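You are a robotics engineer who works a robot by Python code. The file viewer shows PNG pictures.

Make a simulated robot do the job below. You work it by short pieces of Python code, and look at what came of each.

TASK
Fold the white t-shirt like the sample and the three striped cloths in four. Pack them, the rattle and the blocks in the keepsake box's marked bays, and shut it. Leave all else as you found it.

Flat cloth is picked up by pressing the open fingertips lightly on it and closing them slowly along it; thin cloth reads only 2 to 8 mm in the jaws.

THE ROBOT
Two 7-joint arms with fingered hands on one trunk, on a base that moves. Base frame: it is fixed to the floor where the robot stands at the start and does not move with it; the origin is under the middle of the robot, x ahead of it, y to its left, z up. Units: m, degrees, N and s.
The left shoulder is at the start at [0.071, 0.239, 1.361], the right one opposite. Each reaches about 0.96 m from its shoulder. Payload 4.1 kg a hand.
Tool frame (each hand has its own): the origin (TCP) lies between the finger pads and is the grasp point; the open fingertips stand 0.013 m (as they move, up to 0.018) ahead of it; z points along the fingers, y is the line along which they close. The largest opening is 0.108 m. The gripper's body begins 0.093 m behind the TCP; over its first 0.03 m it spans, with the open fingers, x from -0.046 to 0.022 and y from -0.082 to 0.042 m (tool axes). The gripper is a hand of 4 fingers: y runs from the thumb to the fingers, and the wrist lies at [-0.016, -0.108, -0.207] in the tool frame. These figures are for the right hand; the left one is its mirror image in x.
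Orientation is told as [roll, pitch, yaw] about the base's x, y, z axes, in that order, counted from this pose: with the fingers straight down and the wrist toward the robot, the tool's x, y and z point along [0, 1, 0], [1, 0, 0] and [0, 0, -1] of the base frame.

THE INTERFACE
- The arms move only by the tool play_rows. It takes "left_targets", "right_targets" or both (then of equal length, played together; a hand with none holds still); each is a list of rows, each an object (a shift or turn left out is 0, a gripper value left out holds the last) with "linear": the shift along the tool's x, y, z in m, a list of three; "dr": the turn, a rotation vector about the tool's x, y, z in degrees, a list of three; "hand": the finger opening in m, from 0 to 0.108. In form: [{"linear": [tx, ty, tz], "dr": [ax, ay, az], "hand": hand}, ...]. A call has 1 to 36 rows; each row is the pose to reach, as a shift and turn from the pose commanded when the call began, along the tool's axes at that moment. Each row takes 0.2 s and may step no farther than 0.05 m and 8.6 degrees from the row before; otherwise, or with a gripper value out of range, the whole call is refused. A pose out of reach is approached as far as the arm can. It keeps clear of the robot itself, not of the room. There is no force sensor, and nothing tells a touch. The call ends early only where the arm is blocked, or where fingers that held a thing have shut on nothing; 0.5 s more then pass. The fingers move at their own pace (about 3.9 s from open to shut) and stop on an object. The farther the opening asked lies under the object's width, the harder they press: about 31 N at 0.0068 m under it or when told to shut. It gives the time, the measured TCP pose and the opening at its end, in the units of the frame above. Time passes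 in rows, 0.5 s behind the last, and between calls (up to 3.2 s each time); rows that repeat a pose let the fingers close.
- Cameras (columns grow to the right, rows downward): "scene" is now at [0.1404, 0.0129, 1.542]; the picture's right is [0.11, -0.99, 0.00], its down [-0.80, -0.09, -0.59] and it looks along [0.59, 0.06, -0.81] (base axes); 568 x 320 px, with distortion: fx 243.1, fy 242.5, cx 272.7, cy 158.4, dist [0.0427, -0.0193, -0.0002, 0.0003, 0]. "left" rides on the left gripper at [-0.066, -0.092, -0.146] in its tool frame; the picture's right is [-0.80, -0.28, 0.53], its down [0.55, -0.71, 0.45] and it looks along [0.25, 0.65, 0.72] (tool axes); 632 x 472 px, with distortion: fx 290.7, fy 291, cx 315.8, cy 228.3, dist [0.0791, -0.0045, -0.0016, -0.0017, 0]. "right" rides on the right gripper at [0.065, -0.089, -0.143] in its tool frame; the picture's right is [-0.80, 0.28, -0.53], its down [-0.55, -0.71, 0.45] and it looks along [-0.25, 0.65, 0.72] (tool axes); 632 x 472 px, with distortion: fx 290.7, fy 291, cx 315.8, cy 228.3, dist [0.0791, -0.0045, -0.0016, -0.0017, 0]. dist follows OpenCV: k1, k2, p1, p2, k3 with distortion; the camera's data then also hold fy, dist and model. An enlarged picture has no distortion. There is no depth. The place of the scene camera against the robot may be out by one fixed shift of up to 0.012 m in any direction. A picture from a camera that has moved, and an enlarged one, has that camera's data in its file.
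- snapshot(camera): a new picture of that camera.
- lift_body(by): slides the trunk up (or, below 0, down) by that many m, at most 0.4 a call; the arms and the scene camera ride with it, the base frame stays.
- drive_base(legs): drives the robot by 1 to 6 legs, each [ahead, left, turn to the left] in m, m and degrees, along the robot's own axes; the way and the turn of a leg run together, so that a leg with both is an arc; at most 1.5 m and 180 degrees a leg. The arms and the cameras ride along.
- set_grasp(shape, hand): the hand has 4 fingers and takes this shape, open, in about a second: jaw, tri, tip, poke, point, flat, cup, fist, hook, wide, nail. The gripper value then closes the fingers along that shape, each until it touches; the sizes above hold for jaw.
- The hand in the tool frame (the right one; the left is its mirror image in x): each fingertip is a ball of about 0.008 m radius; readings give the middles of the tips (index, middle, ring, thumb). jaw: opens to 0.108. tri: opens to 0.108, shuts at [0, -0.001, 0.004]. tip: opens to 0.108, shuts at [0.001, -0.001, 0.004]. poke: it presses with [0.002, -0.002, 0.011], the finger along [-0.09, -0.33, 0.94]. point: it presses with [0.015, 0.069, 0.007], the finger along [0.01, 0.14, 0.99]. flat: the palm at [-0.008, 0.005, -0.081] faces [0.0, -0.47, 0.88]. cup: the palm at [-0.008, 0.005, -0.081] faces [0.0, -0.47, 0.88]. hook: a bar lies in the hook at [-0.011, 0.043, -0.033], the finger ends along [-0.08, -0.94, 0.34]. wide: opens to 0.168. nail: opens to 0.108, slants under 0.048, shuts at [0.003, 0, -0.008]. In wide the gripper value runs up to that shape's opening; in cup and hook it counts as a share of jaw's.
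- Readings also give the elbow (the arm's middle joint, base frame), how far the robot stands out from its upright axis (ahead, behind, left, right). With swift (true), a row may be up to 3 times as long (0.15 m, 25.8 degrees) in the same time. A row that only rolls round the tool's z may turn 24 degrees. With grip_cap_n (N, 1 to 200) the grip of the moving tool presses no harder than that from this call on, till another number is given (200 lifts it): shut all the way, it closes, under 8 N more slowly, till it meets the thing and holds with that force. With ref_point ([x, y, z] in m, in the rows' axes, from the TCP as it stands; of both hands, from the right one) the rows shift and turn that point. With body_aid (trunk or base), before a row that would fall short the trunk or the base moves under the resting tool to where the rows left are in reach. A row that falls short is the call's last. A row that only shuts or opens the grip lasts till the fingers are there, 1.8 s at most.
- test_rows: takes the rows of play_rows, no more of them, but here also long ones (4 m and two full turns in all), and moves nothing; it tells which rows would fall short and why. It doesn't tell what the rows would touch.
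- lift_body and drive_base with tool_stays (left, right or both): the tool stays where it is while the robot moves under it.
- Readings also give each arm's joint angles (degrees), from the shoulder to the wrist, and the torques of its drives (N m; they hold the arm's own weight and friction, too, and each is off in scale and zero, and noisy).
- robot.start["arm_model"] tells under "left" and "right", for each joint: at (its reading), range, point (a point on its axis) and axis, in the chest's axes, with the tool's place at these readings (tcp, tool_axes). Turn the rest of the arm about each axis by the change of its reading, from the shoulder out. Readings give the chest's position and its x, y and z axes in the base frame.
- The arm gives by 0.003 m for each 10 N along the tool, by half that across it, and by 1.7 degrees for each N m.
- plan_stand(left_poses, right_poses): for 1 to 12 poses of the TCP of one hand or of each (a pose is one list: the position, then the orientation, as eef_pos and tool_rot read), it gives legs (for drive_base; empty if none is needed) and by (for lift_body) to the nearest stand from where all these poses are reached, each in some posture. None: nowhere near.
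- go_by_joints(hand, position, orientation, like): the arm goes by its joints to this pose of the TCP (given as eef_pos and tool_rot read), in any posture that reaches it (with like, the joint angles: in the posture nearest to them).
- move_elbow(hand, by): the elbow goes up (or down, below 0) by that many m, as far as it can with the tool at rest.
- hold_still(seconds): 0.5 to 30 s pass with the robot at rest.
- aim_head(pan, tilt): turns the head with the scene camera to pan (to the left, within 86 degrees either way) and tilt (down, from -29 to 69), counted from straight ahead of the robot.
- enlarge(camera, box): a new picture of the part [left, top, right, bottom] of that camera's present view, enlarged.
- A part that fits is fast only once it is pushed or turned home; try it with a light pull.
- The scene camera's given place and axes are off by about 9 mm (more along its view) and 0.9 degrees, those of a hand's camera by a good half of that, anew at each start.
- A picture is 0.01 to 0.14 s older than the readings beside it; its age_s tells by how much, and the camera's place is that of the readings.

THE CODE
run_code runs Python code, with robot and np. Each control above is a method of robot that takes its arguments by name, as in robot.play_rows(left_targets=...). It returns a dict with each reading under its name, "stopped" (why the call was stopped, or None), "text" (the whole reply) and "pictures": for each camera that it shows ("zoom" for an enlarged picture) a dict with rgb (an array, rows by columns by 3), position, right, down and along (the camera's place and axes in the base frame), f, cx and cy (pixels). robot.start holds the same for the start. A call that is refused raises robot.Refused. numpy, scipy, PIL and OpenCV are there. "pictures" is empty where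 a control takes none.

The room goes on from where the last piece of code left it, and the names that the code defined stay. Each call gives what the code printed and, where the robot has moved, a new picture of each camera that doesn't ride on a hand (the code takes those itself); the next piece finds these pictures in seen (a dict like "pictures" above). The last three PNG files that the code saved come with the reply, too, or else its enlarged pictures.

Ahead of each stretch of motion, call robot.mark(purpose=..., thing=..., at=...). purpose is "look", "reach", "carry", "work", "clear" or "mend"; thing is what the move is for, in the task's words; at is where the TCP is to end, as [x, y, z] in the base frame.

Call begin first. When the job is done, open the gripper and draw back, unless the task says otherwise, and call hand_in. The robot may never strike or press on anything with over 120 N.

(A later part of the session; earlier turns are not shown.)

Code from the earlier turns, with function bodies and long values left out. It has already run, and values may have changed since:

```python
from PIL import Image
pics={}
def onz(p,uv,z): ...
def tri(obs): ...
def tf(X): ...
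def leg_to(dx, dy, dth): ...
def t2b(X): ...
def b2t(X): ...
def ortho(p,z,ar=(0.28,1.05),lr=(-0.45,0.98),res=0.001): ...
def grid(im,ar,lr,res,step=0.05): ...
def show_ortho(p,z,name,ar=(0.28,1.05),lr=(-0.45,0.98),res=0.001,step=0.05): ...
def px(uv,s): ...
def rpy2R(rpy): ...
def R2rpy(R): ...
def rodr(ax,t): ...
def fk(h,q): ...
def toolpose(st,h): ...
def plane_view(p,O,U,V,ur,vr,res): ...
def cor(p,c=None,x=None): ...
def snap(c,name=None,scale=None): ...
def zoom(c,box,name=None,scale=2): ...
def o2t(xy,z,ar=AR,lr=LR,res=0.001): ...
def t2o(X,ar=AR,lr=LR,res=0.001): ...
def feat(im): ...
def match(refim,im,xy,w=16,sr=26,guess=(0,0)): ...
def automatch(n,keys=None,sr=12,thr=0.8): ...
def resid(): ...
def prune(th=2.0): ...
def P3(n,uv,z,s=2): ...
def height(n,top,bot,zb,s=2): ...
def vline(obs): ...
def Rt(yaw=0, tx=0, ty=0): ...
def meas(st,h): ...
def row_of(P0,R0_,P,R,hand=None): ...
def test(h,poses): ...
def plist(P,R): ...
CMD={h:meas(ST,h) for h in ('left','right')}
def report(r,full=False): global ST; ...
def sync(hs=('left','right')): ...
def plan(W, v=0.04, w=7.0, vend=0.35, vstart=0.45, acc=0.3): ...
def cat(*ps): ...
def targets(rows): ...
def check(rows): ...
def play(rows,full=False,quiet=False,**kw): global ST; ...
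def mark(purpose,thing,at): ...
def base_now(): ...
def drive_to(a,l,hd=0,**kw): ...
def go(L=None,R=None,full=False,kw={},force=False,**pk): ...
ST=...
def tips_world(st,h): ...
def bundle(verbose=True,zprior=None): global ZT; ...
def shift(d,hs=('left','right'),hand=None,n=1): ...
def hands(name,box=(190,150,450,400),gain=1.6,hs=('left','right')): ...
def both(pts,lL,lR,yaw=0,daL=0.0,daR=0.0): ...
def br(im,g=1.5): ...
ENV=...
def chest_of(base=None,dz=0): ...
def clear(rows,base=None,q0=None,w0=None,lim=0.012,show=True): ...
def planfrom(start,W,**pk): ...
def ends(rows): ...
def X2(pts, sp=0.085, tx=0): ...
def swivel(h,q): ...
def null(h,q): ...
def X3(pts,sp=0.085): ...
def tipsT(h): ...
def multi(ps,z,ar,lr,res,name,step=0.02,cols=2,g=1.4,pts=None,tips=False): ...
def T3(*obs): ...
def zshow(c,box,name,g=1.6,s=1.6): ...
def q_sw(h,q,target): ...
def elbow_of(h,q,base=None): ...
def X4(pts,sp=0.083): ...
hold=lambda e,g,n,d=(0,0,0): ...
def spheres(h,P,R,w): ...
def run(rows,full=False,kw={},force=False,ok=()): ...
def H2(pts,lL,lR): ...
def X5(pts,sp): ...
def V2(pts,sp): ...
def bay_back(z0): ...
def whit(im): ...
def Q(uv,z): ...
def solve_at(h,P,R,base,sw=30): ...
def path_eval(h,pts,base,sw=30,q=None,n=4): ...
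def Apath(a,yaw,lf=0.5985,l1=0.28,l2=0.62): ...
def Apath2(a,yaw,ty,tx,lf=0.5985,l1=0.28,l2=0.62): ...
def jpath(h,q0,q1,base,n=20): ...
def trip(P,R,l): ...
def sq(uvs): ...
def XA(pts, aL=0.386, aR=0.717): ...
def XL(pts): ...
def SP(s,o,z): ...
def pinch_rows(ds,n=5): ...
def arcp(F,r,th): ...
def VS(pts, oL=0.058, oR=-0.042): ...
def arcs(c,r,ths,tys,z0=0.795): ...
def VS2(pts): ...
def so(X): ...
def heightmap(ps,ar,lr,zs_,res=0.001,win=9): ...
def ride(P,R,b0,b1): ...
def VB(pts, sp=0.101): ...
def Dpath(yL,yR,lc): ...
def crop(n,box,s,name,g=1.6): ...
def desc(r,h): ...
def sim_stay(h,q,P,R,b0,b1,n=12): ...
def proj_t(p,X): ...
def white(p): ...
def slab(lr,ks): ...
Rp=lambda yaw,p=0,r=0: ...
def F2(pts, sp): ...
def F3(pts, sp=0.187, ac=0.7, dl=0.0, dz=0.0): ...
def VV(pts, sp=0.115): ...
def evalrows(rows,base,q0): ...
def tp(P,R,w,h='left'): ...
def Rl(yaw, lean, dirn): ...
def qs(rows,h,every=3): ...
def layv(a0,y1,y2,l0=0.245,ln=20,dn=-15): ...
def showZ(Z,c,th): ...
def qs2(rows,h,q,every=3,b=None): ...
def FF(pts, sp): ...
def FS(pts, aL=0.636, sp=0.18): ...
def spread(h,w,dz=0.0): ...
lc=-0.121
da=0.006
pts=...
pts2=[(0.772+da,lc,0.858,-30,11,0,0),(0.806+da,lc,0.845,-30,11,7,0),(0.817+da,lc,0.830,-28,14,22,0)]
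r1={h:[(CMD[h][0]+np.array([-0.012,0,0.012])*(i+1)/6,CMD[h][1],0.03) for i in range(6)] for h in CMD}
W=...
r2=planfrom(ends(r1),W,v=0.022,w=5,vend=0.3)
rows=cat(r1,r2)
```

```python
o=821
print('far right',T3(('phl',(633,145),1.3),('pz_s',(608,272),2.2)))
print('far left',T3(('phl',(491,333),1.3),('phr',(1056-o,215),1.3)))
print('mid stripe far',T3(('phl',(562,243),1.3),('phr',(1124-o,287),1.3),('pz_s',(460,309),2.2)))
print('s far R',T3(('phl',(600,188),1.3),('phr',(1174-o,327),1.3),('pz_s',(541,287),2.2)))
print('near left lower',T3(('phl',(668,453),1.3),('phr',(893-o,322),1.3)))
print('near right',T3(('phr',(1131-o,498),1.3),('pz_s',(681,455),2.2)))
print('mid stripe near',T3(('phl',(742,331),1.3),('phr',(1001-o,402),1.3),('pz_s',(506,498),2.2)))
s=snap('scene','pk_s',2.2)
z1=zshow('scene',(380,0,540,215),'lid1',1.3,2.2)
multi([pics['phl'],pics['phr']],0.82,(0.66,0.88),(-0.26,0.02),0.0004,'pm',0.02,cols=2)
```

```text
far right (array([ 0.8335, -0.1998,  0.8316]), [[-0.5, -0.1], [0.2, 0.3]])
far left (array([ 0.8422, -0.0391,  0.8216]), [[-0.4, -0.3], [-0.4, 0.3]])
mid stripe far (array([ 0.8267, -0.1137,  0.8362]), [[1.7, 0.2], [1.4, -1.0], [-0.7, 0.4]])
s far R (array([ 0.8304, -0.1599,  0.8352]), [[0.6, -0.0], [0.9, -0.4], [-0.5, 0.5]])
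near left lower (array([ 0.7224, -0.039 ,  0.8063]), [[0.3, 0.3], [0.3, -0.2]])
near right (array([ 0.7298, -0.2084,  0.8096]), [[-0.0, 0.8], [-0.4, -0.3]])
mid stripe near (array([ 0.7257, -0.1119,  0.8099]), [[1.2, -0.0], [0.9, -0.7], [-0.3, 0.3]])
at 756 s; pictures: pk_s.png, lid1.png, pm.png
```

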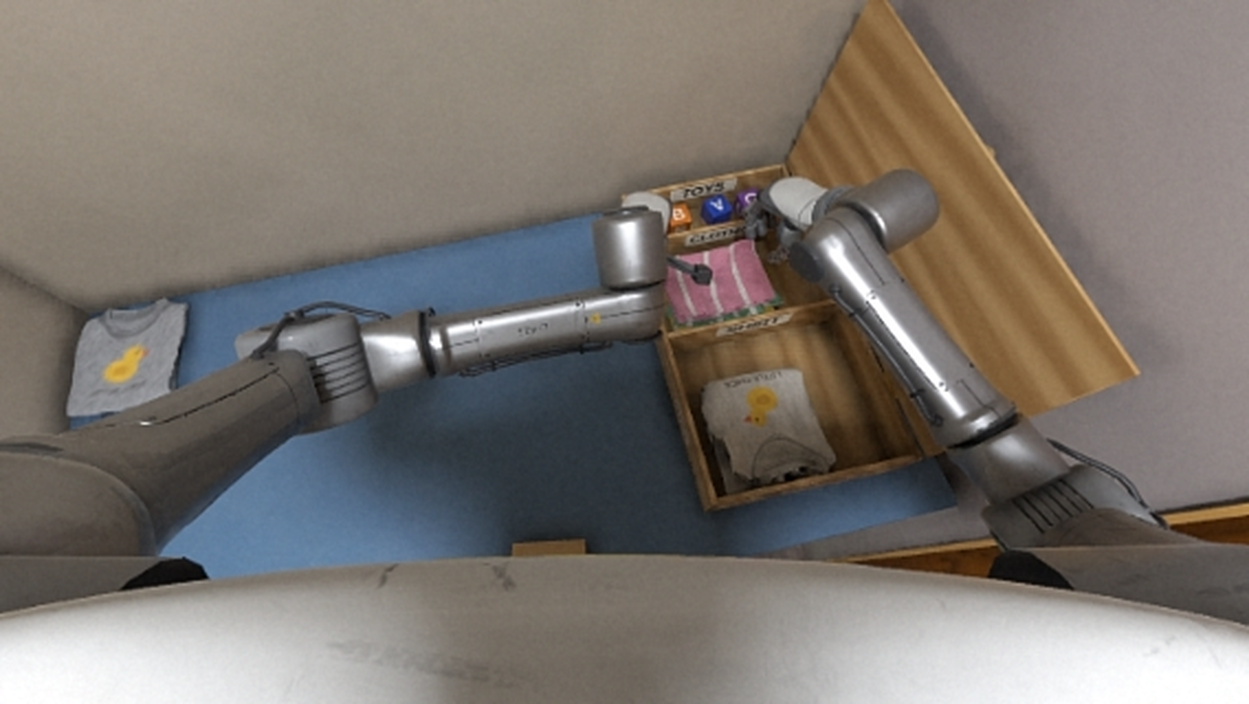

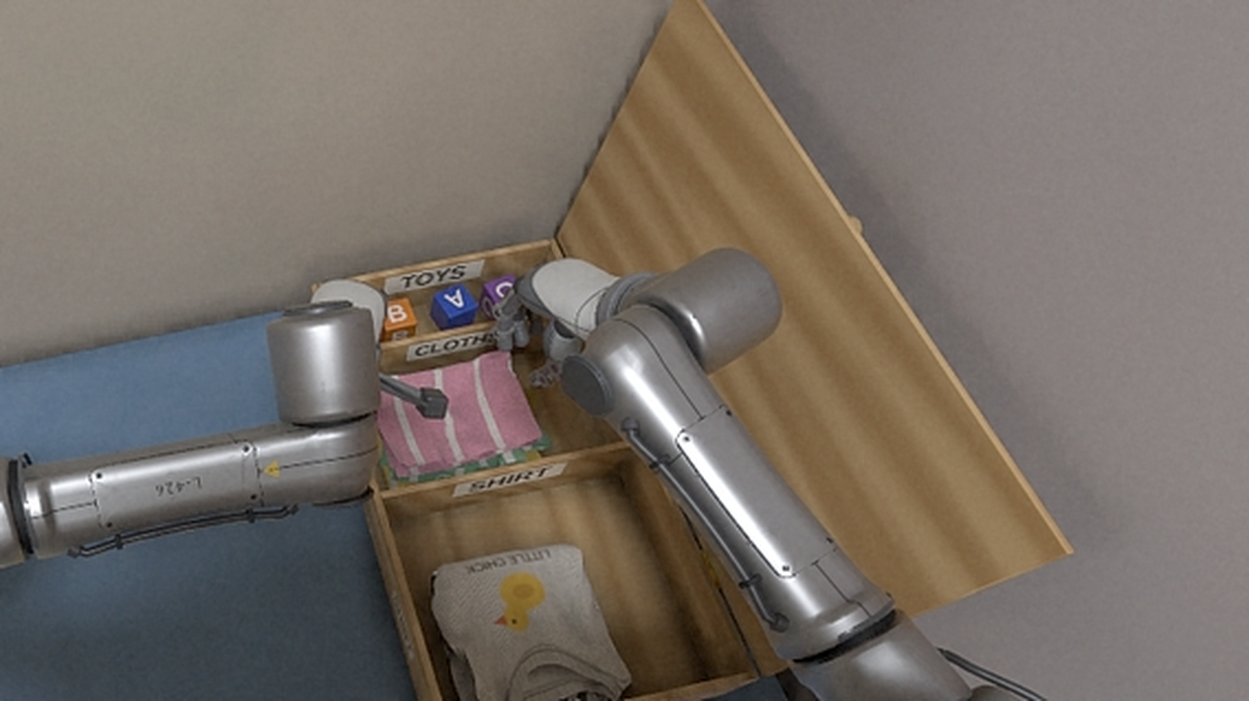

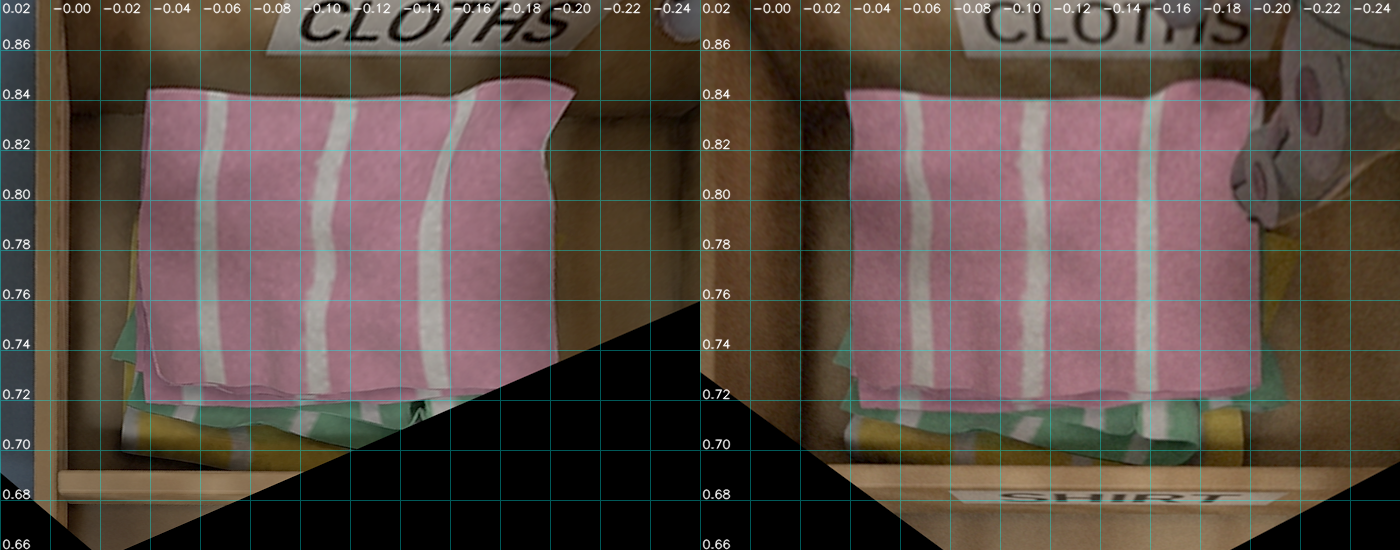

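```python
ENV['pinkF']=((0.72,0.845),(-0.21,-0.035),(0.78,0.837))
base=(*base_now()[0],base_now()[1],ST['chest position'][2]); print(base)
for nm,uv,z in [('near top inner',(1063,553),1.152),('near top outer',(1074,550),1.152),('knob',(857,225),1.134),('far top',(700,0),1.152),('hinge far',(556,240),0.852),('hinge near',(757,675),0.852)]:
    print(nm,np.round(P3('lid1',uv,z,2.2),4))
WR=[((0.66,-0.125,0.925),Rp(8,20),0.03),((0.53,-0.12,0.915),Rp(0,40),0.03),((0.42,-0.13,0.905),Rp(-8,48),0.03),((0.335,-0.14,0.87),Rp(-10,45),0.03)]
WL=[((0.75,0.03,0.99),Rp(-40,5,-5),0.022),((0.68,-0.02,1.10),Rp(-62,2,-12),0.022),((0.61,-0.15,1.19),Rt(-82,0,22),0.022),((0.58,-0.285,1.20),Rt(-90,0,27),0.022)]
rows=plan({'left':WL,'right':WR},v=0.035,w=6); print(check(rows)); clear(rows,lim=0.04)
print(qs2(rows,'left',ST['left_joint angles'],3)); print(qs2(rows,'right',ST['right_joint angles'],3))
```

```text
(np.float64(0.22823307371259882), np.float64(0.18343324143594975), -12.200000000000003, 1.4284)
near top inner [ 0.4256 -0.3165  1.152 ]
near top outer [ 0.4258 -0.3236  1.152 ]
knob [ 0.6922 -0.3454  1.134 ]
far top [ 0.9326 -0.3234  1.152 ]
hinge far [ 0.9603 -0.2977  0.852 ]
hinge near [ 0.4284 -0.2931  0.852 ]
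(19, ['every row is in reach'])
left ik worst [ 0.    0.01 18.  ] q end [ 65.  -1. -73.  96.  27. -43.  40.] elbow end [0.67 0.23 1.26] l range [0.23 0.47]
right ik worst [ 0.     0.002 18.   ] q end [-56.  17. -18. 100.   6.  40.   5.] elbow end [-0.08 -0.06  1.21] l range [-0.23 -0.05]
close: {('left', 'rightwall'): (0.038, 18, 8), ('right', 'boxN'): (0.031, 12, 3), ('right', 'lid3'): (0.039, 0, 23)}
[[ 36.    16.   -72.    91.    -2.   -70.    71.     0.6    0.4    1.13   0.     0.  ]
 [ 37.    26.   -72.   108.     4.   -68.    63.     0.62   0.46   1.15   0.     0.  ]
 [ 42.    29.   -72.   120.    14.   -65.    56.     0.65   0.47   1.19   0.     0.  ]
 [ 50.    26.   -72.   125.    21.   -63.    51.     0.68   0.43   1.22   0.     0.  ]
 [ 57.    18.   -73.   121.    23.   -59.    47.     0.69   0.36   1.24   0.     0.  ]
 [ 62.     7.   -73.   108.    24.   -50.    42.     0.68   0.28   1.25   0.     0.  ]
 [ 65.    -1.   -73.    96.    27.   -43.    40.     0.66   0.23   1.26   0.     0.  ]
 [ 65.    -1.   -73.    96.    27.   -43.    40.     0.66   0.23   1.26   0.     0.  ]]
[[  7.    26.   -25.   105.    20.   -57.     8.     0.29  -0.23   1.09   0.     0.  ]
 [-12.    20.   -24.   116.     3.   -42.     9.     0.17  -0.17   1.07   0.     0.  ]
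 [-33.    15.   -21.   117.    -3.   -11.     6.     0.04  -0.1    1.1    0.     0.  ]
 [-44.    13.   -19.   113.    -1.    13.     3.    -0.02  -0.06   1.14   0.     0.  ]
 [-50.    14.   -18.   109.     3.    27.     4.    -0.05  -0.05   1.17   0.     0.  ]
 [-55.    16.   -18.   104.     5.    36.     5.    -0.07  -0.05   1.2    0.     0.  ]
 [-56.    17.   -18.   100.     6.    40.     5.    -0.08  -0.06   1.21   0.     0.  ]
 [-56.    17.   -18.   100.     6.    40.     5.    -0.08  -0.06   1.21   0.     0.  ]]
at 756 s; pictures: scene
```

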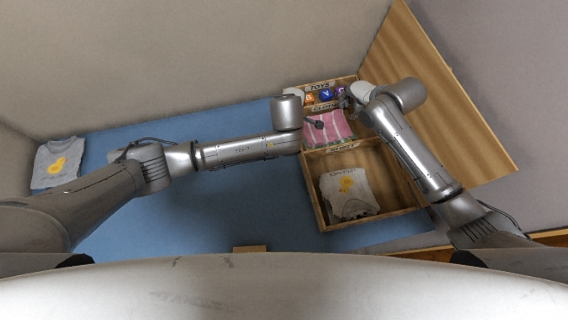

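```python
WR=[((0.66,-0.125,0.925),Rp(8,18),0.03),((0.54,-0.115,0.917),Rp(2,36),0.03),((0.44,-0.11,0.905),Rp(-3,44),0.03),((0.365,-0.11,0.885),Rp(-5,44),0.03)]
WL=[((0.75,0.02,0.995),Rp(-40,5,-5),0.022),((0.68,-0.04,1.105),Rp(-62,2,-12),0.022),((0.61,-0.165,1.185),Rt(-82,0,22),0.022),((0.58,-0.29,1.195),Rt(-90,0,27),0.022)]
rows=plan({'left':WL,'right':WR},v=0.035,w=6,vend=0.25); clear(rows,lim=0.04)
mark('reach','keepsake box lid (top edge)',(0.58,-0.29,1.195))
run(rows,True)
s=snap('scene','pk_s',2.2); l_=snap('left','pk_l',1.6); r=snap('right','pk_r',1.6)
```

```text
left ik worst [ 0.     0.006 18.   ] q end [ 65.  -2. -73.  95.  27. -42.  39.] elbow end [0.66 0.23 1.26] l range [0.23 0.46]
right ik worst [ 0.     0.008 17.   ] q end [-57.  16. -20. 105.   1.  34.   2.] elbow end [-0.07 -0.04  1.21] l range [-0.23 -0.04]
close: {('left', 'rightwall'): (0.033, 18, 8), ('left', 'lid3'): (0.037, 18, 0), ('right', 'boxN'): (0.028, 13, 3), ('right', 'lid3'): (0.039, 0, 23)}
close {}
L [ 0.5795 -0.2889  1.1953] err mm [-0.5  1.1  0.3] deg [ 0.1 -0.1  0.2] w 0.0221 elbow [0.66 0.23 1.27]
   q [66.1, -1.2, -74.3, 94.7, 26.8, -41.4, 40.6] tau [18.12, -1.51, 8.57, 4.45, -1.38, 0.77, 0.1] 
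   tips [[-0.0092, 0.0197, 0.0052], [0.0113, 0.0193, 0.004], [0.0268, 0.0194, 0.0003], [0.0009, -0.0194, 0.0023]]
R [ 0.3647 -0.1103  0.8845] err mm [-0.3 -0.3 -0.5] deg [-0.1 -0.1  0.2] w 0.0308 elbow [-0.08 -0.04  1.21]
   q [-56.4, 16.1, -19.9, 104.9, 2.3, 33.9, 1.6] tau [-10.6, 3.82, 0.57, 6.06, -0.75, 1.35, 0.02] 
   tips [[0.0093, 0.0226, 0.0033], [-0.0096, 0.0214, 0.0051], [-0.0277, 0.0228, 0.0006], [-0.0011, -0.0242, 0.0024]]
base [0.228 0.183] -12.2 chest z 1.4287 out [0.5, 0.33, 0.32, 0.43] t 760.1
at 760 s; pictures: scene, pk_s.png, pk_l.png, pk_r.png
```

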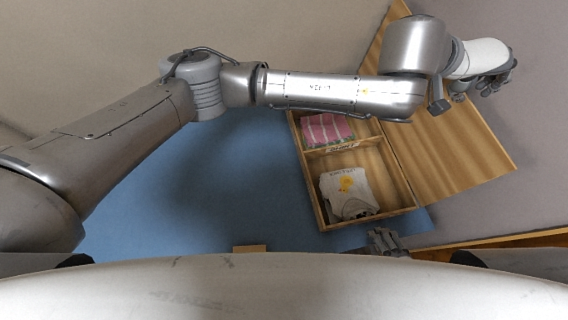

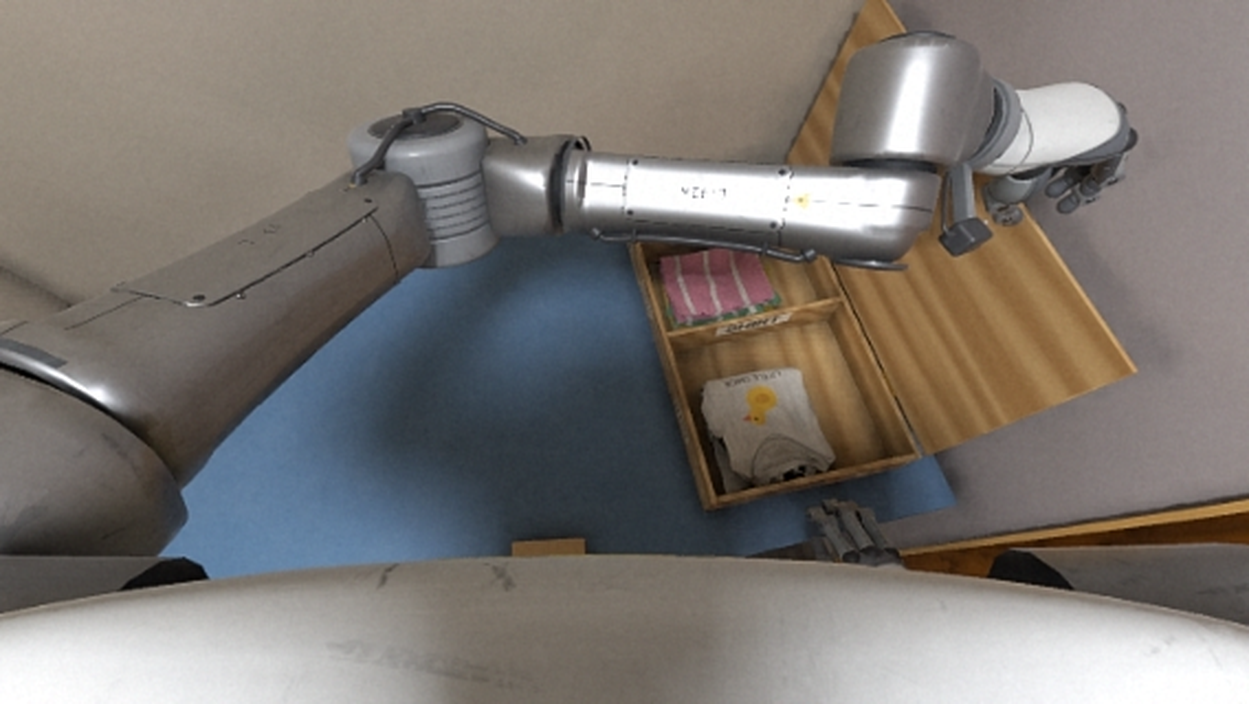

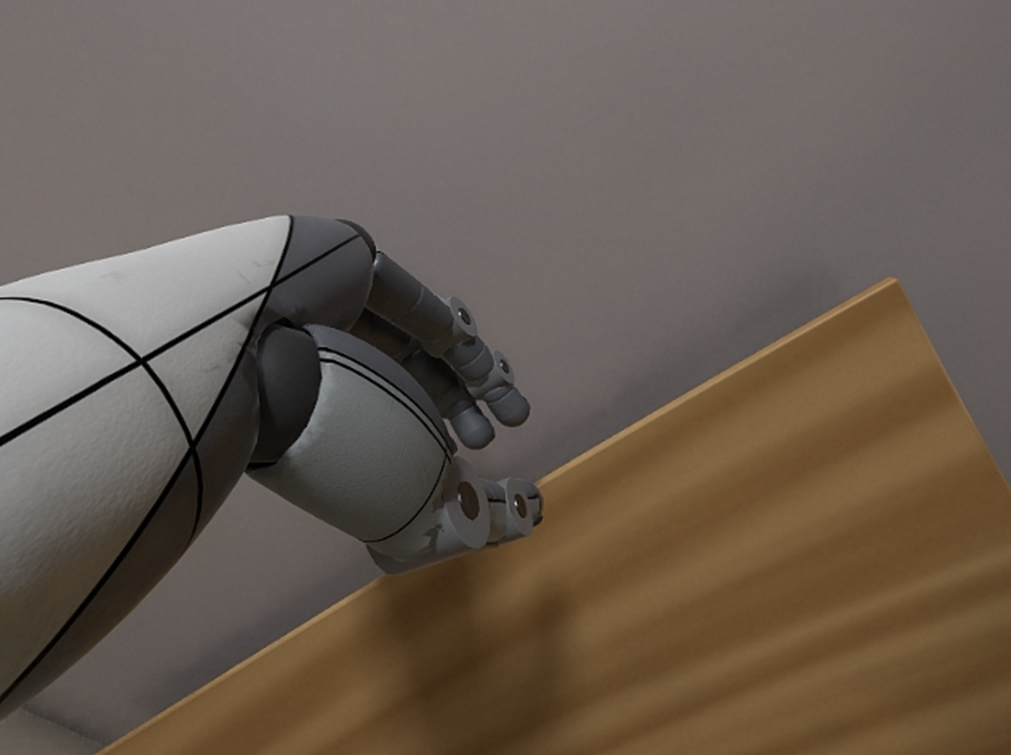

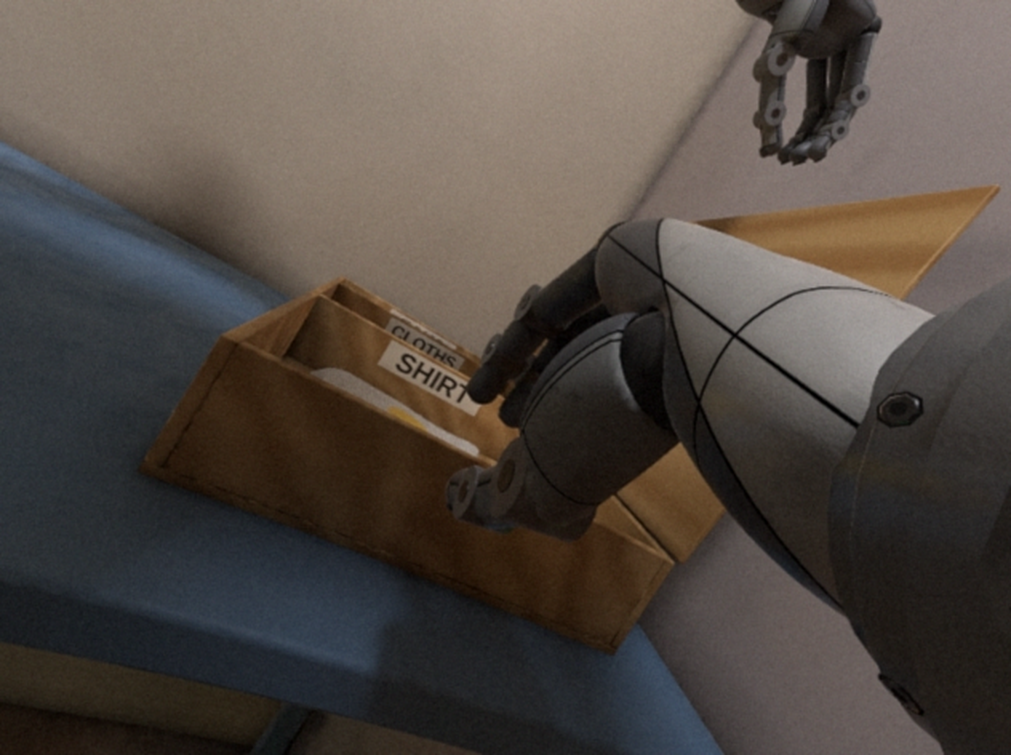

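```python
za=zshow('left',(520,150,600,210),'la',1.6,1.0); zb=zshow('right',(570,95,632,145),'lb',1.6,1.0); zc=zshow('scene',(490,150,530,180),'lc',1.4,1.0)
zd=zshow('right',(370,300,470,420),'ld',1.8,1.0); ze=zshow('scene',(400,190,450,235),'le',1.6,1.0); zf=zshow('right',(70,160,240,310),'lf',1.8,1.0)
def pad(n):
    im=np.array(Image.open(n+'.png').convert('RGB')); o=np.zeros((472,632,3),np.uint8); o[:im.shape[0],:im.shape[1]]=im; return o
Image.fromarray(np.vstack([np.hstack([pad('la'),pad('lb'),pad('lc')]),np.hstack([pad('ld'),pad('le'),pad('lf')])])).save('lall.png')
import os
for n in ('la','lb','lc','ld','le','lf'): os.remove(n+'.png')
```

```text
at 760 s; pictures: lall.png
```

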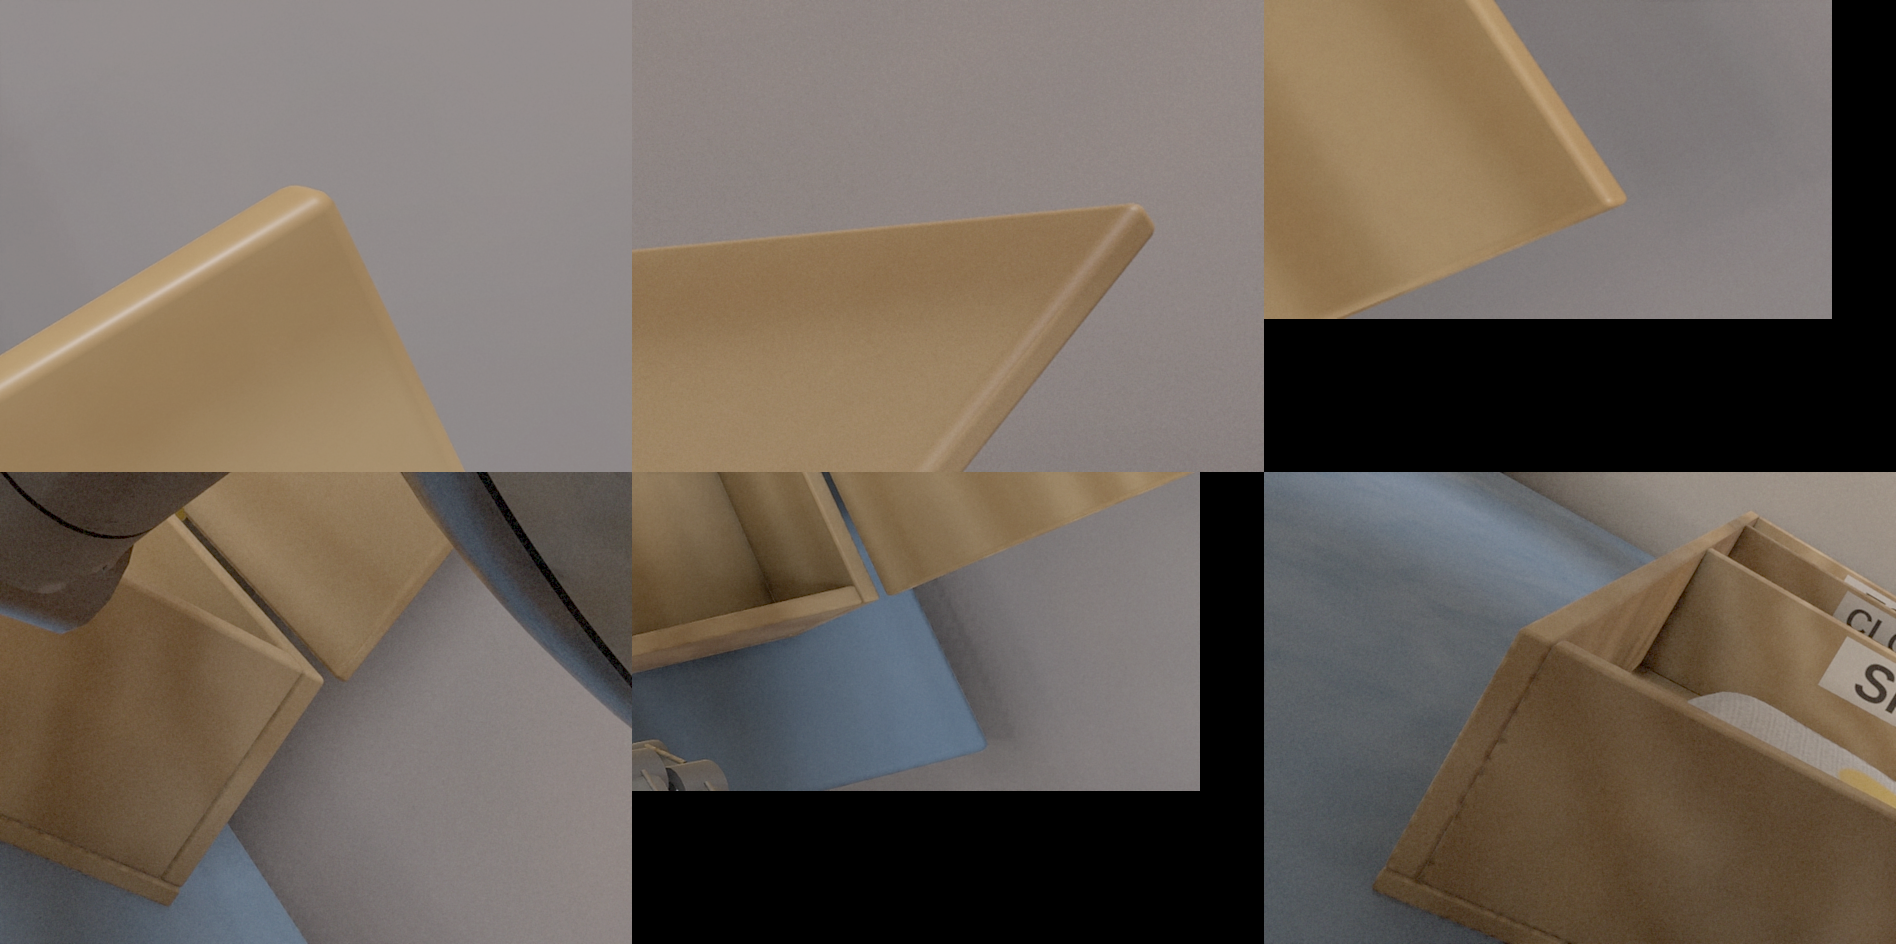

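```python
print('inner',T3(('la',(329,195),1),('lb',(1136-632,203),1),('lc',(1608-1264,209),1)))
print('outer',T3(('la',(294,183),1),('lb',(1156-632,228),1),('lc',(1629-1264,201),1)))
print('inner LR',T3(('la',(329,195),1),('lb',(1136-632,203),1)))
print('inner LS',T3(('la',(329,195),1),('lc',(1608-1264,209),1)))
print('box rim corner R',T3(('ld',(323,680-472),1),('le',(879-632,599-472),1)))
print('lid bottom inner',T3(('ld',(343,680-472),1),('le',(888-632,597-472),1)))
print('box rim corner L',T3(('lf',(1519-1264,631-472),1),('pk_s',(704,512),2.2)))
print('table corner',np.round(P3('le',(987-632,746-472),0.779,1),4),np.round(P3('le',(912-632,590-472),0.779,1),4),np.round(P3('ld',(229,822-472),0.779,1),4))
# room corner line seen by the right camera, on the back wall
p=cor(pics['pk_r'])
for uv in [(640,210),(700,110),(755,25)]:
    A=b2t(onz(p,px(uv,1.6),1.3)); O=b2t(p['position']); d=A-O; print(np.round(O+d*(1.0-O[0])/d[0],3))
zg=zshow('right',(400,0,600,170),'lg',1.5,1.6)
```

```text
inner (array([ 0.4254, -0.3208,  1.15  ]), [[27.3, -10.0], [9.6, 6.9], [-6.8, -12.0]])
outer (array([ 0.4256, -0.325 ,  1.15  ]), [[21.0, -10.6], [7.8, 6.2], [-7.1, -9.7]])
inner LR (array([ 0.4271, -0.3208,  1.1507]), [[2.2, -4.8], [-4.8, 2.1]])
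inner LS (array([ 0.4241, -0.3265,  1.1454]), [[9.2, 5.7], [4.6, -2.7]])
box rim corner R (array([ 0.4237, -0.2905,  0.8553]), [[4.4, 1.5], [-2.9, -1.0]])
lid bottom inner (array([ 0.4229, -0.2939,  0.8578]), [[0.8, 0.3], [-0.5, -0.2]])
box rim corner L (array([0.4205, 0.01  , 0.8537]), [[-38.4, -9.4], [2.3, -1.3]])
table corner [ 0.3581 -0.3536  0.779 ] [ 0.4309 -0.3537  0.779 ] [ 0.484  -0.3538  0.779 ]
[ 1.    -0.37   1.226]
[ 1.    -0.363  1.414]
[ 1.    -0.364  1.565]
at 760 s; pictures: lg.png
```

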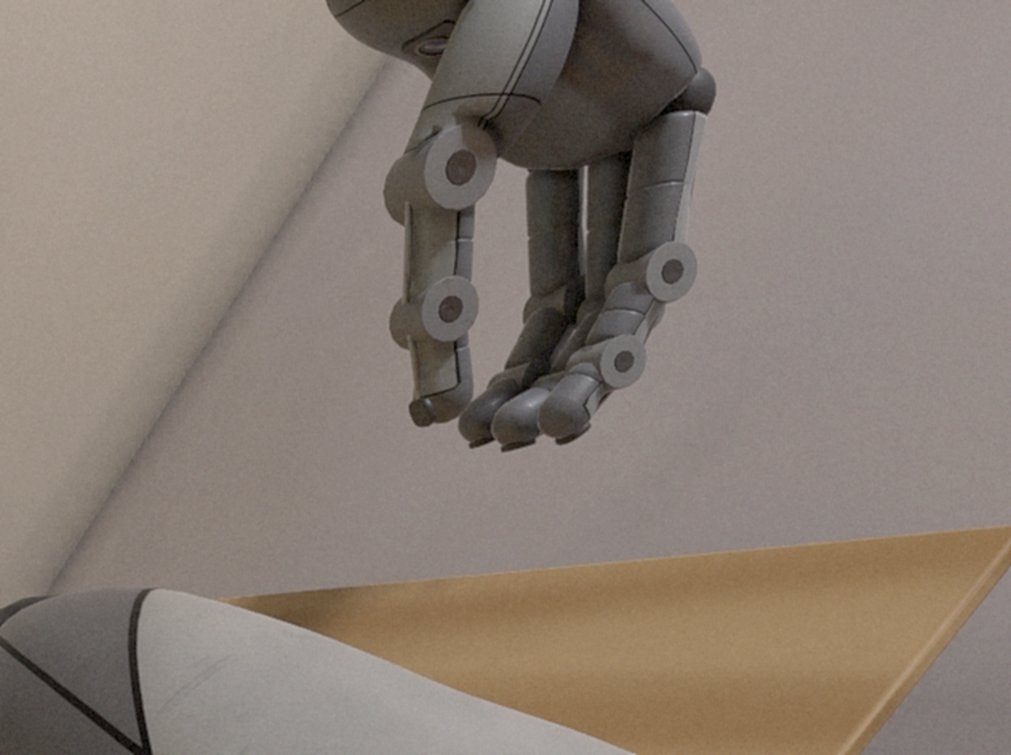

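```python
H=np.array([-0.2985,0.852]); RE=0.2995; AL=0.58; WOP=0.025
def lidpose(th,depth=0.0195,t=0.002,phi=None):
    c,s_=np.cos(np.radians(th)),np.sin(np.radians(th)); p=H+(RE-depth)*np.array([c,s_])+t*np.array([-s_,c])
    phi=np.interp(th,[5,94.3],[55,35]) if phi is None else phi
    return (np.array([AL,p[0],p[1]]),Rt(-90,0,phi),WOP)
print(lidpose(94.3)[0])
G0=lidpose(94.3)
rD=plan({'left':[((AL,G0[0][1]-0.001,1.178),G0[1],WOP),((AL,G0[0][1]-0.001,1.16),G0[1],WOP),G0]},v=0.012,w=4,vend=0.3)
ths=np.r_[93.5,92,89.5,86.5,np.arange(83,12,-4.0),12,9.5,8,7.2]
rS={'left':[lidpose(t) for t in ths]}
old={k:ENV.pop(k) for k in ('lid1','lid2','lid3') if k in ENV}; ENV['rightwall']=((-1,2),(-0.8,-0.361),(0,3))
rr=cat(rD,rS); print(check(rr)); clear(rr,lim=0.04); print(qs2(rr,'left',ST['left_joint angles'],4))
# clearance of every hand sphere to the lid plate along the way
def plate(P,R,w,th):
    X,rad=spheres('left',P,R,w); c,s_=np.cos(np.radians(th)),np.sin(np.radians(th)); Y=X[:,1:]-H
    r_=Y@np.array([c,s_]); n=Y@np.array([-s_,c])
    return np.hypot(np.maximum(r_-RE,0),np.maximum(np.maximum(n-0.006,-n),0))-rad,RE-r_
for (P,R,w),th in zip(rr['left'],[94.3]*len(rD['left'])+list(ths)):
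    d,dep=plate(P,R,w,th)
    if th in (94.3,83,63,43,23,12,7.2): print(th,np.round(P,3),'tips',np.round(d[:4]*1000),'depth',np.round(dep[:4]*1000),'rest',np.round(d[4:].min()*1000),d[4:].argmin()+4)
```

```text
[ 0.58   -0.3215  1.1311]
(36, ['every row is in reach'])
left ik worst [0.    0.013 6.   ] q end [ 14.  21. -73.  79.   1.  30.  18.] elbow end [0.47 0.48 1.08] l range [0.22 0.5 ]
close: {('left', 'rightwall'): (0.009, 6, 7), ('left', 'boxL'): (0.013, 35, 3)}
[[ 65.    -1.   -74.    94.    25.   -40.    41.     0.66   0.23   1.26   0.     0.  ]
 [ 58.    -6.   -74.    86.    17.   -31.    39.     0.63   0.22   1.22   0.     0.  ]
 [ 54.    -7.   -75.    82.    14.   -27.    38.     0.61   0.22   1.2    0.     0.  ]
 [ 52.    -3.   -75.    87.    12.   -27.    38.     0.62   0.25   1.19   0.     0.  ]
 [ 44.     6.   -76.    99.     7.   -26.    37.     0.61   0.32   1.16   0.     0.  ]
 [ 35.    15.   -76.   106.     2.   -19.    35.     0.59   0.4    1.13   0.     0.  ]
 [ 25.    22.   -75.   106.    -1.    -7.    31.     0.55   0.46   1.1    0.     0.  ]
 [ 18.    25.   -73.    98.    -2.     8.    26.     0.5    0.5    1.09   0.     0.  ]
 [ 14.    23.   -73.    85.    -1.    25.    20.     0.48   0.49   1.08   0.     0.  ]
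 [ 14.    21.   -73.    79.     0.    30.    19.     0.47   0.48   1.08   0.     0.  ]]
94.3 [ 0.58  -0.295  1.195] tips [42. 42. 46. 45.] depth [-49. -49. -53. -28.] rest 61.0 13
94.3 [ 0.58  -0.303  1.193] tips [41. 41. 45. 37.] depth [-49. -49. -52. -27.] rest 53.0 13
94.3 [ 0.58  -0.313  1.189] tips [39. 39. 42. 26.] depth [-47. -47. -50. -23.] rest 42.0 13
94.3 [ 0.58  -0.321  1.182] tips [35. 35. 37. 15.] depth [-41. -41. -45. -16.] rest 30.0 13
94.3 [ 0.58  -0.322  1.172] tips [26. 26. 28.  7.] depth [-31. -31. -34.  -6.] rest 23.0 13
94.3 [ 0.58  -0.322  1.161] tips [16. 16. 18.  5.] depth [-21. -21. -24.   5.] rest 19.0 13
94.3 [ 0.58  -0.322  1.15 ] tips [9. 9. 9. 5.] depth [-10. -10. -13.  15.] rest 18.0 13
94.3 [ 0.58  -0.322  1.141] tips [6. 6. 4. 4.] depth [-0. -0. -3. 25.] rest 13.0 4
94.3 [ 0.58  -0.322  1.134] tips [6. 6. 4. 4.] depth [ 6.  6.  3. 32.] rest 7.0 4
94.3 [ 0.58  -0.321  1.131] tips [6. 6. 4. 4.] depth [10. 10.  7. 35.] rest 4.0 4
83.0 [ 0.58  -0.266  1.13 ] tips [8. 8. 6. 6.] depth [13. 13.  9. 32.] rest 5.0 4
63.0 [ 0.58  -0.173  1.102] tips [9. 9. 8. 9.] depth [18. 18. 14. 28.] rest 9.0 4
43.0 [ 0.58  -0.095  1.044] tips [ 8.  8.  8. 11.] depth [24. 24. 20. 22.] rest 14.0 13
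23.0 [ 0.58  -0.042  0.963] tips [ 7.  7.  8. 11.] depth [29. 29. 25. 17.] rest 9.0 13
12.0 [ 0.58  -0.025  0.912] tips [ 5.  5.  7. 10.] depth [32. 32. 28. 14.] rest 7.0 13
7.2 [ 0.58  -0.021  0.889] tips [4. 4. 6. 9.] depth [33. 33. 29. 12.] rest 5.0 13
at 760 s; pictures: scene
```

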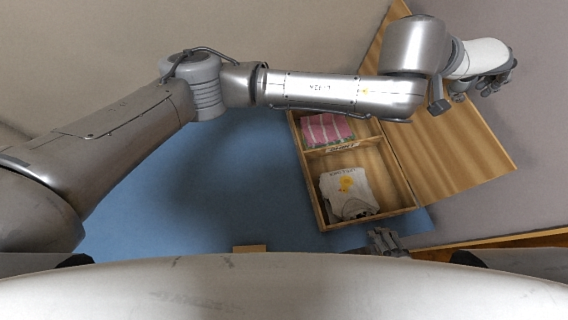

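```python
mark('reach','keepsake box lid (top edge)',G0[0])
run(rD,True)
zg=zshow('right',(420,40,632,200),'lg',1.5,1.6); zl=zshow('left',(200,150,460,400),'ll',1.6,1.6); zs=zshow('scene',(420,40,540,130),'ls',1.4,1.8)
```

```text
close {('left', 'rightwall'): (0.009, 6, 7)}
L [ 0.5806 -0.3205  1.1309] err mm [ 0.6  1.  -0.2] deg [-0.2 -0.1  0.2] w 0.0242 elbow [0.64 0.23 1.24]
   q [62.0, -4.1, -83.4, 79.8, 3.2, -21.4, 59.4] tau [18.11, -2.76, 8.48, 4.64, -0.84, 0.58, 0.19] 
   tips [[-0.0086, 0.0202, 0.0047], [0.0097, 0.0202, 0.0037], [0.0271, 0.0213, 0.0004], [0.0007, -0.0211, 0.0029]]
R [ 0.3651 -0.1104  0.8848] err mm [ 0.1 -0.4 -0.2] deg [-0.2  0.   0.2] w 0.0308 elbow [-0.08 -0.04  1.21]
   q [-56.5, 16.1, -19.9, 105.3, 2.2, 33.7, 1.7] tau [-11.31, 4.42, 0.55, 6.12, -0.8, 1.35, 0.02] 
   tips [[0.0093, 0.0226, 0.0033], [-0.0096, 0.0214, 0.0051], [-0.0277, 0.0228, 0.0006], [-0.0011, -0.0242, 0.0024]]
base [0.228 0.183] -12.2 chest z 1.4275 out [0.49, 0.33, 0.32, 0.46] t 762.5
at 763 s; pictures: scene, lg.png, ll.png, ls.png
```

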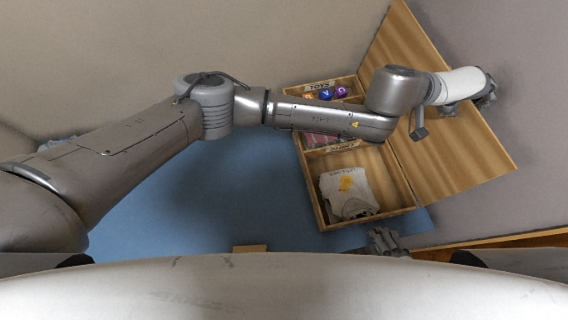

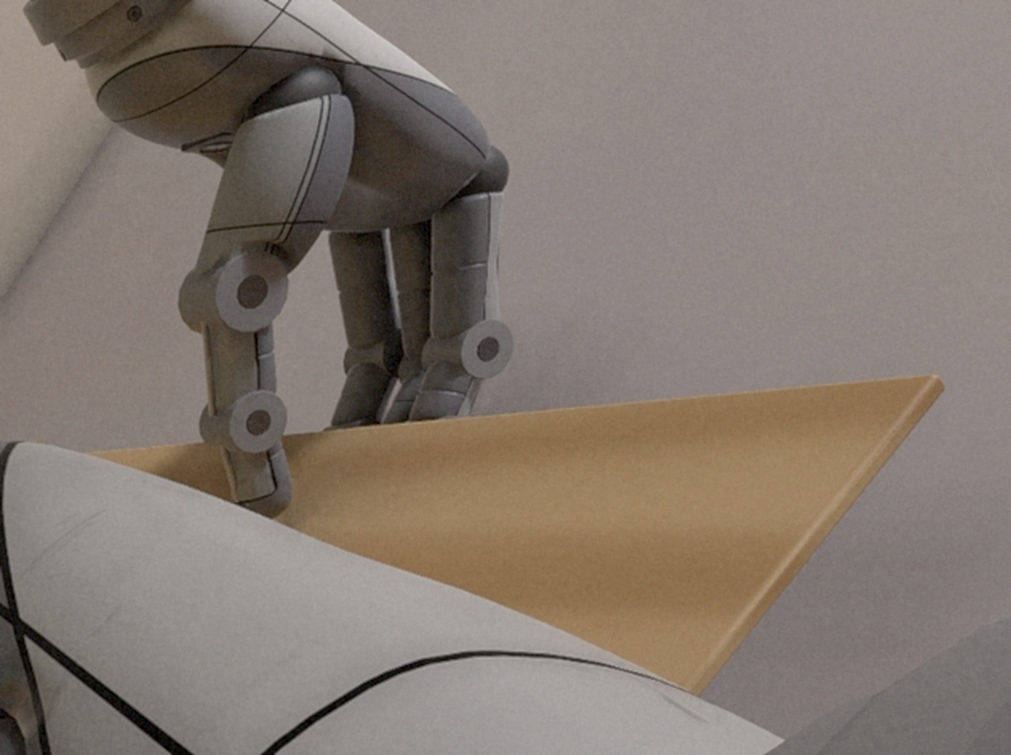

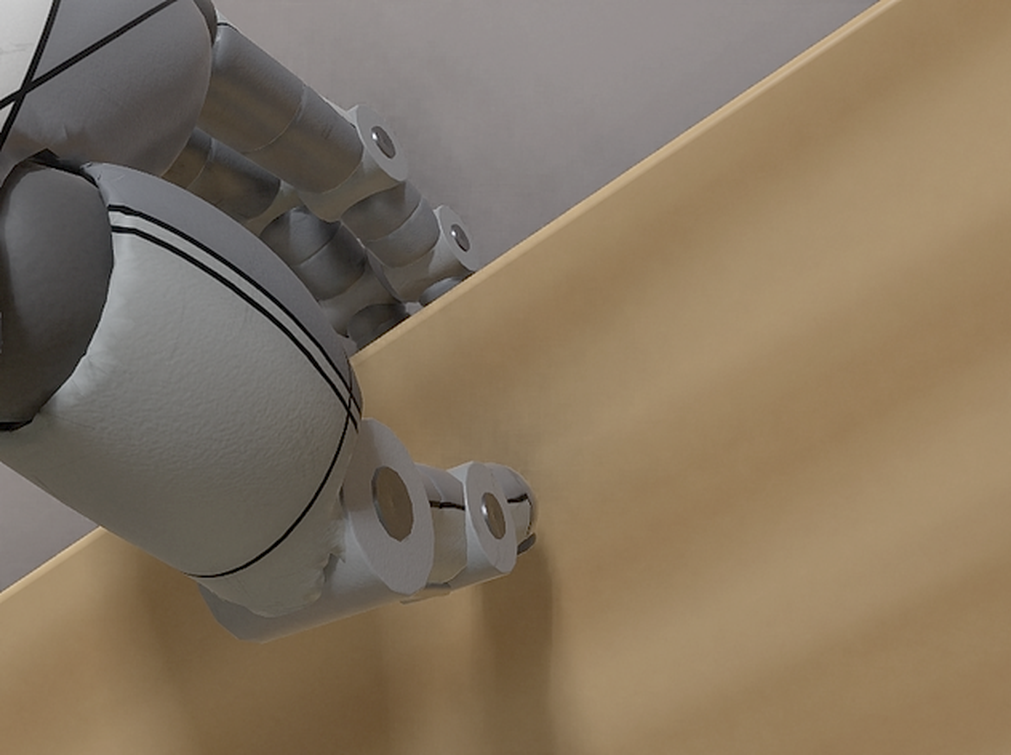

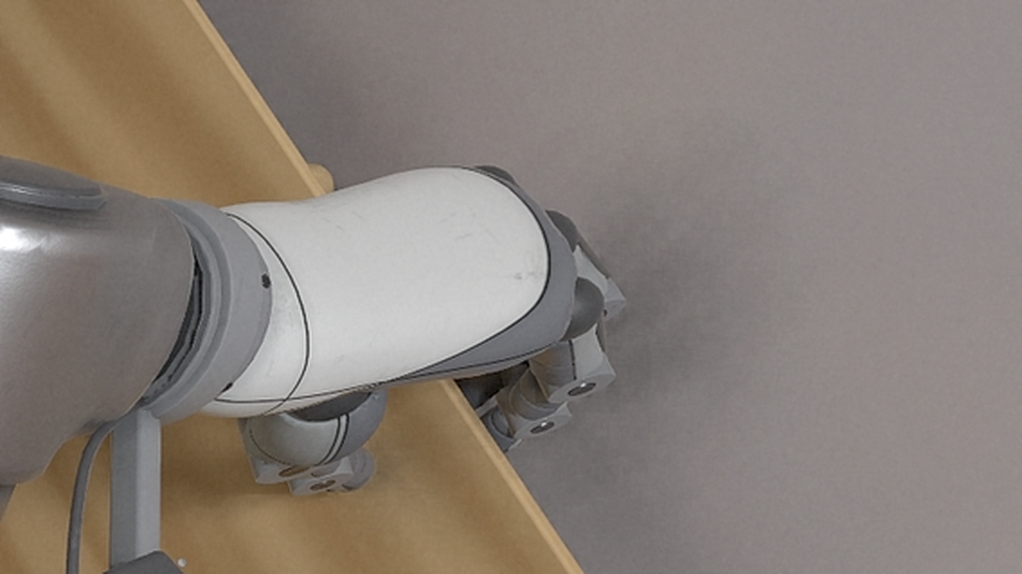

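```python
print(check(rS)); clear(rS,lim=0.04); print(qs2(rS,'left',ST['left_joint angles'],4))
k=int(np.argmin(abs(ths-47)))+1
mark('work','keepsake box lid (shut it)',lidpose(7.2)[0])
run({'left':rS['left'][:k]},True)
r=snap('right','pk_r',1.6); zl=zshow('left',(200,150,460,400),'ll',1.6,1.6); s=snap('scene','pk_s',2.2)
```

```text
(26, ['every row is in reach'])
left ik worst [ 0.     0.016 24.   ] q end [  9.  18. -64.  75. -18.  34.  31.] elbow end [0.44 0.47 1.06] l range [0.23 0.49]
close: {('left', 'rightwall'): (0.014, 0, 7), ('left', 'boxL'): (0.013, 25, 3)}
[[ 61.    -3.   -83.    81.     3.   -22.    60.     0.64   0.23   1.24   0.     0.  ]
 [ 56.     4.   -83.    91.    -2.   -23.    59.     0.65   0.28   1.21   0.     0.  ]
 [ 46.    13.   -81.   101.   -10.   -20.    58.     0.64   0.36   1.17   0.     0.  ]
 [ 34.    20.   -78.   104.   -18.   -11.    54.     0.59   0.43   1.13   0.     0.  ]
 [ 21.    23.   -72.    99.   -22.     4.    48.     0.52   0.48   1.09   0.     0.  ]
 [ 12.    22.   -66.    88.   -21.    21.    39.     0.46   0.49   1.07   0.     0.  ]
 [  9.    18.   -64.    76.   -19.    33.    32.     0.44   0.47   1.06   0.     0.  ]
 [  9.    18.   -64.    75.   -18.    34.    32.     0.44   0.47   1.06   0.     0.  ]]
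close {}
L [ 0.5801 -0.107   1.0579] err mm [ 0.1  2.  -0.2] deg [-0.1  0.1 -0.1] w 0.024 elbow [0.57 0.45 1.12]
   q [30.4, 21.0, -77.2, 102.6, -21.0, -7.3, 54.8] tau [14.23, -2.04, 5.42, 8.77, -0.75, 0.75, 0.21] 
   tips [[-0.0086, 0.0202, 0.0047], [0.0097, 0.0202, 0.0037], [0.0271, 0.0213, 0.0004], [0.0011, -0.0224, 0.0032]]
R [ 0.3649 -0.1099  0.8849] err mm [-0.1  0.1 -0.1] deg [-0.2 -0.1  0.2] w 0.0308 elbow [-0.08 -0.04  1.21]
   q [-56.4, 16.1, -19.9, 105.1, 2.3, 33.8, 1.7] tau [-10.92, 3.63, 0.64, 6.48, -0.79, 1.35, 0.06] 
   tips [[0.0093, 0.0226, 0.0033], [-0.0096, 0.0214, 0.0051], [-0.0277, 0.0228, 0.0006], [-0.0011, -0.0242, 0.0024]]
base [0.228 0.183] -12.2 chest z 1.4282 out [0.45, 0.33, 0.39, 0.36] t 765.9
at 766 s; pictures: scene, pk_r.png, ll.png, pk_s.png
```

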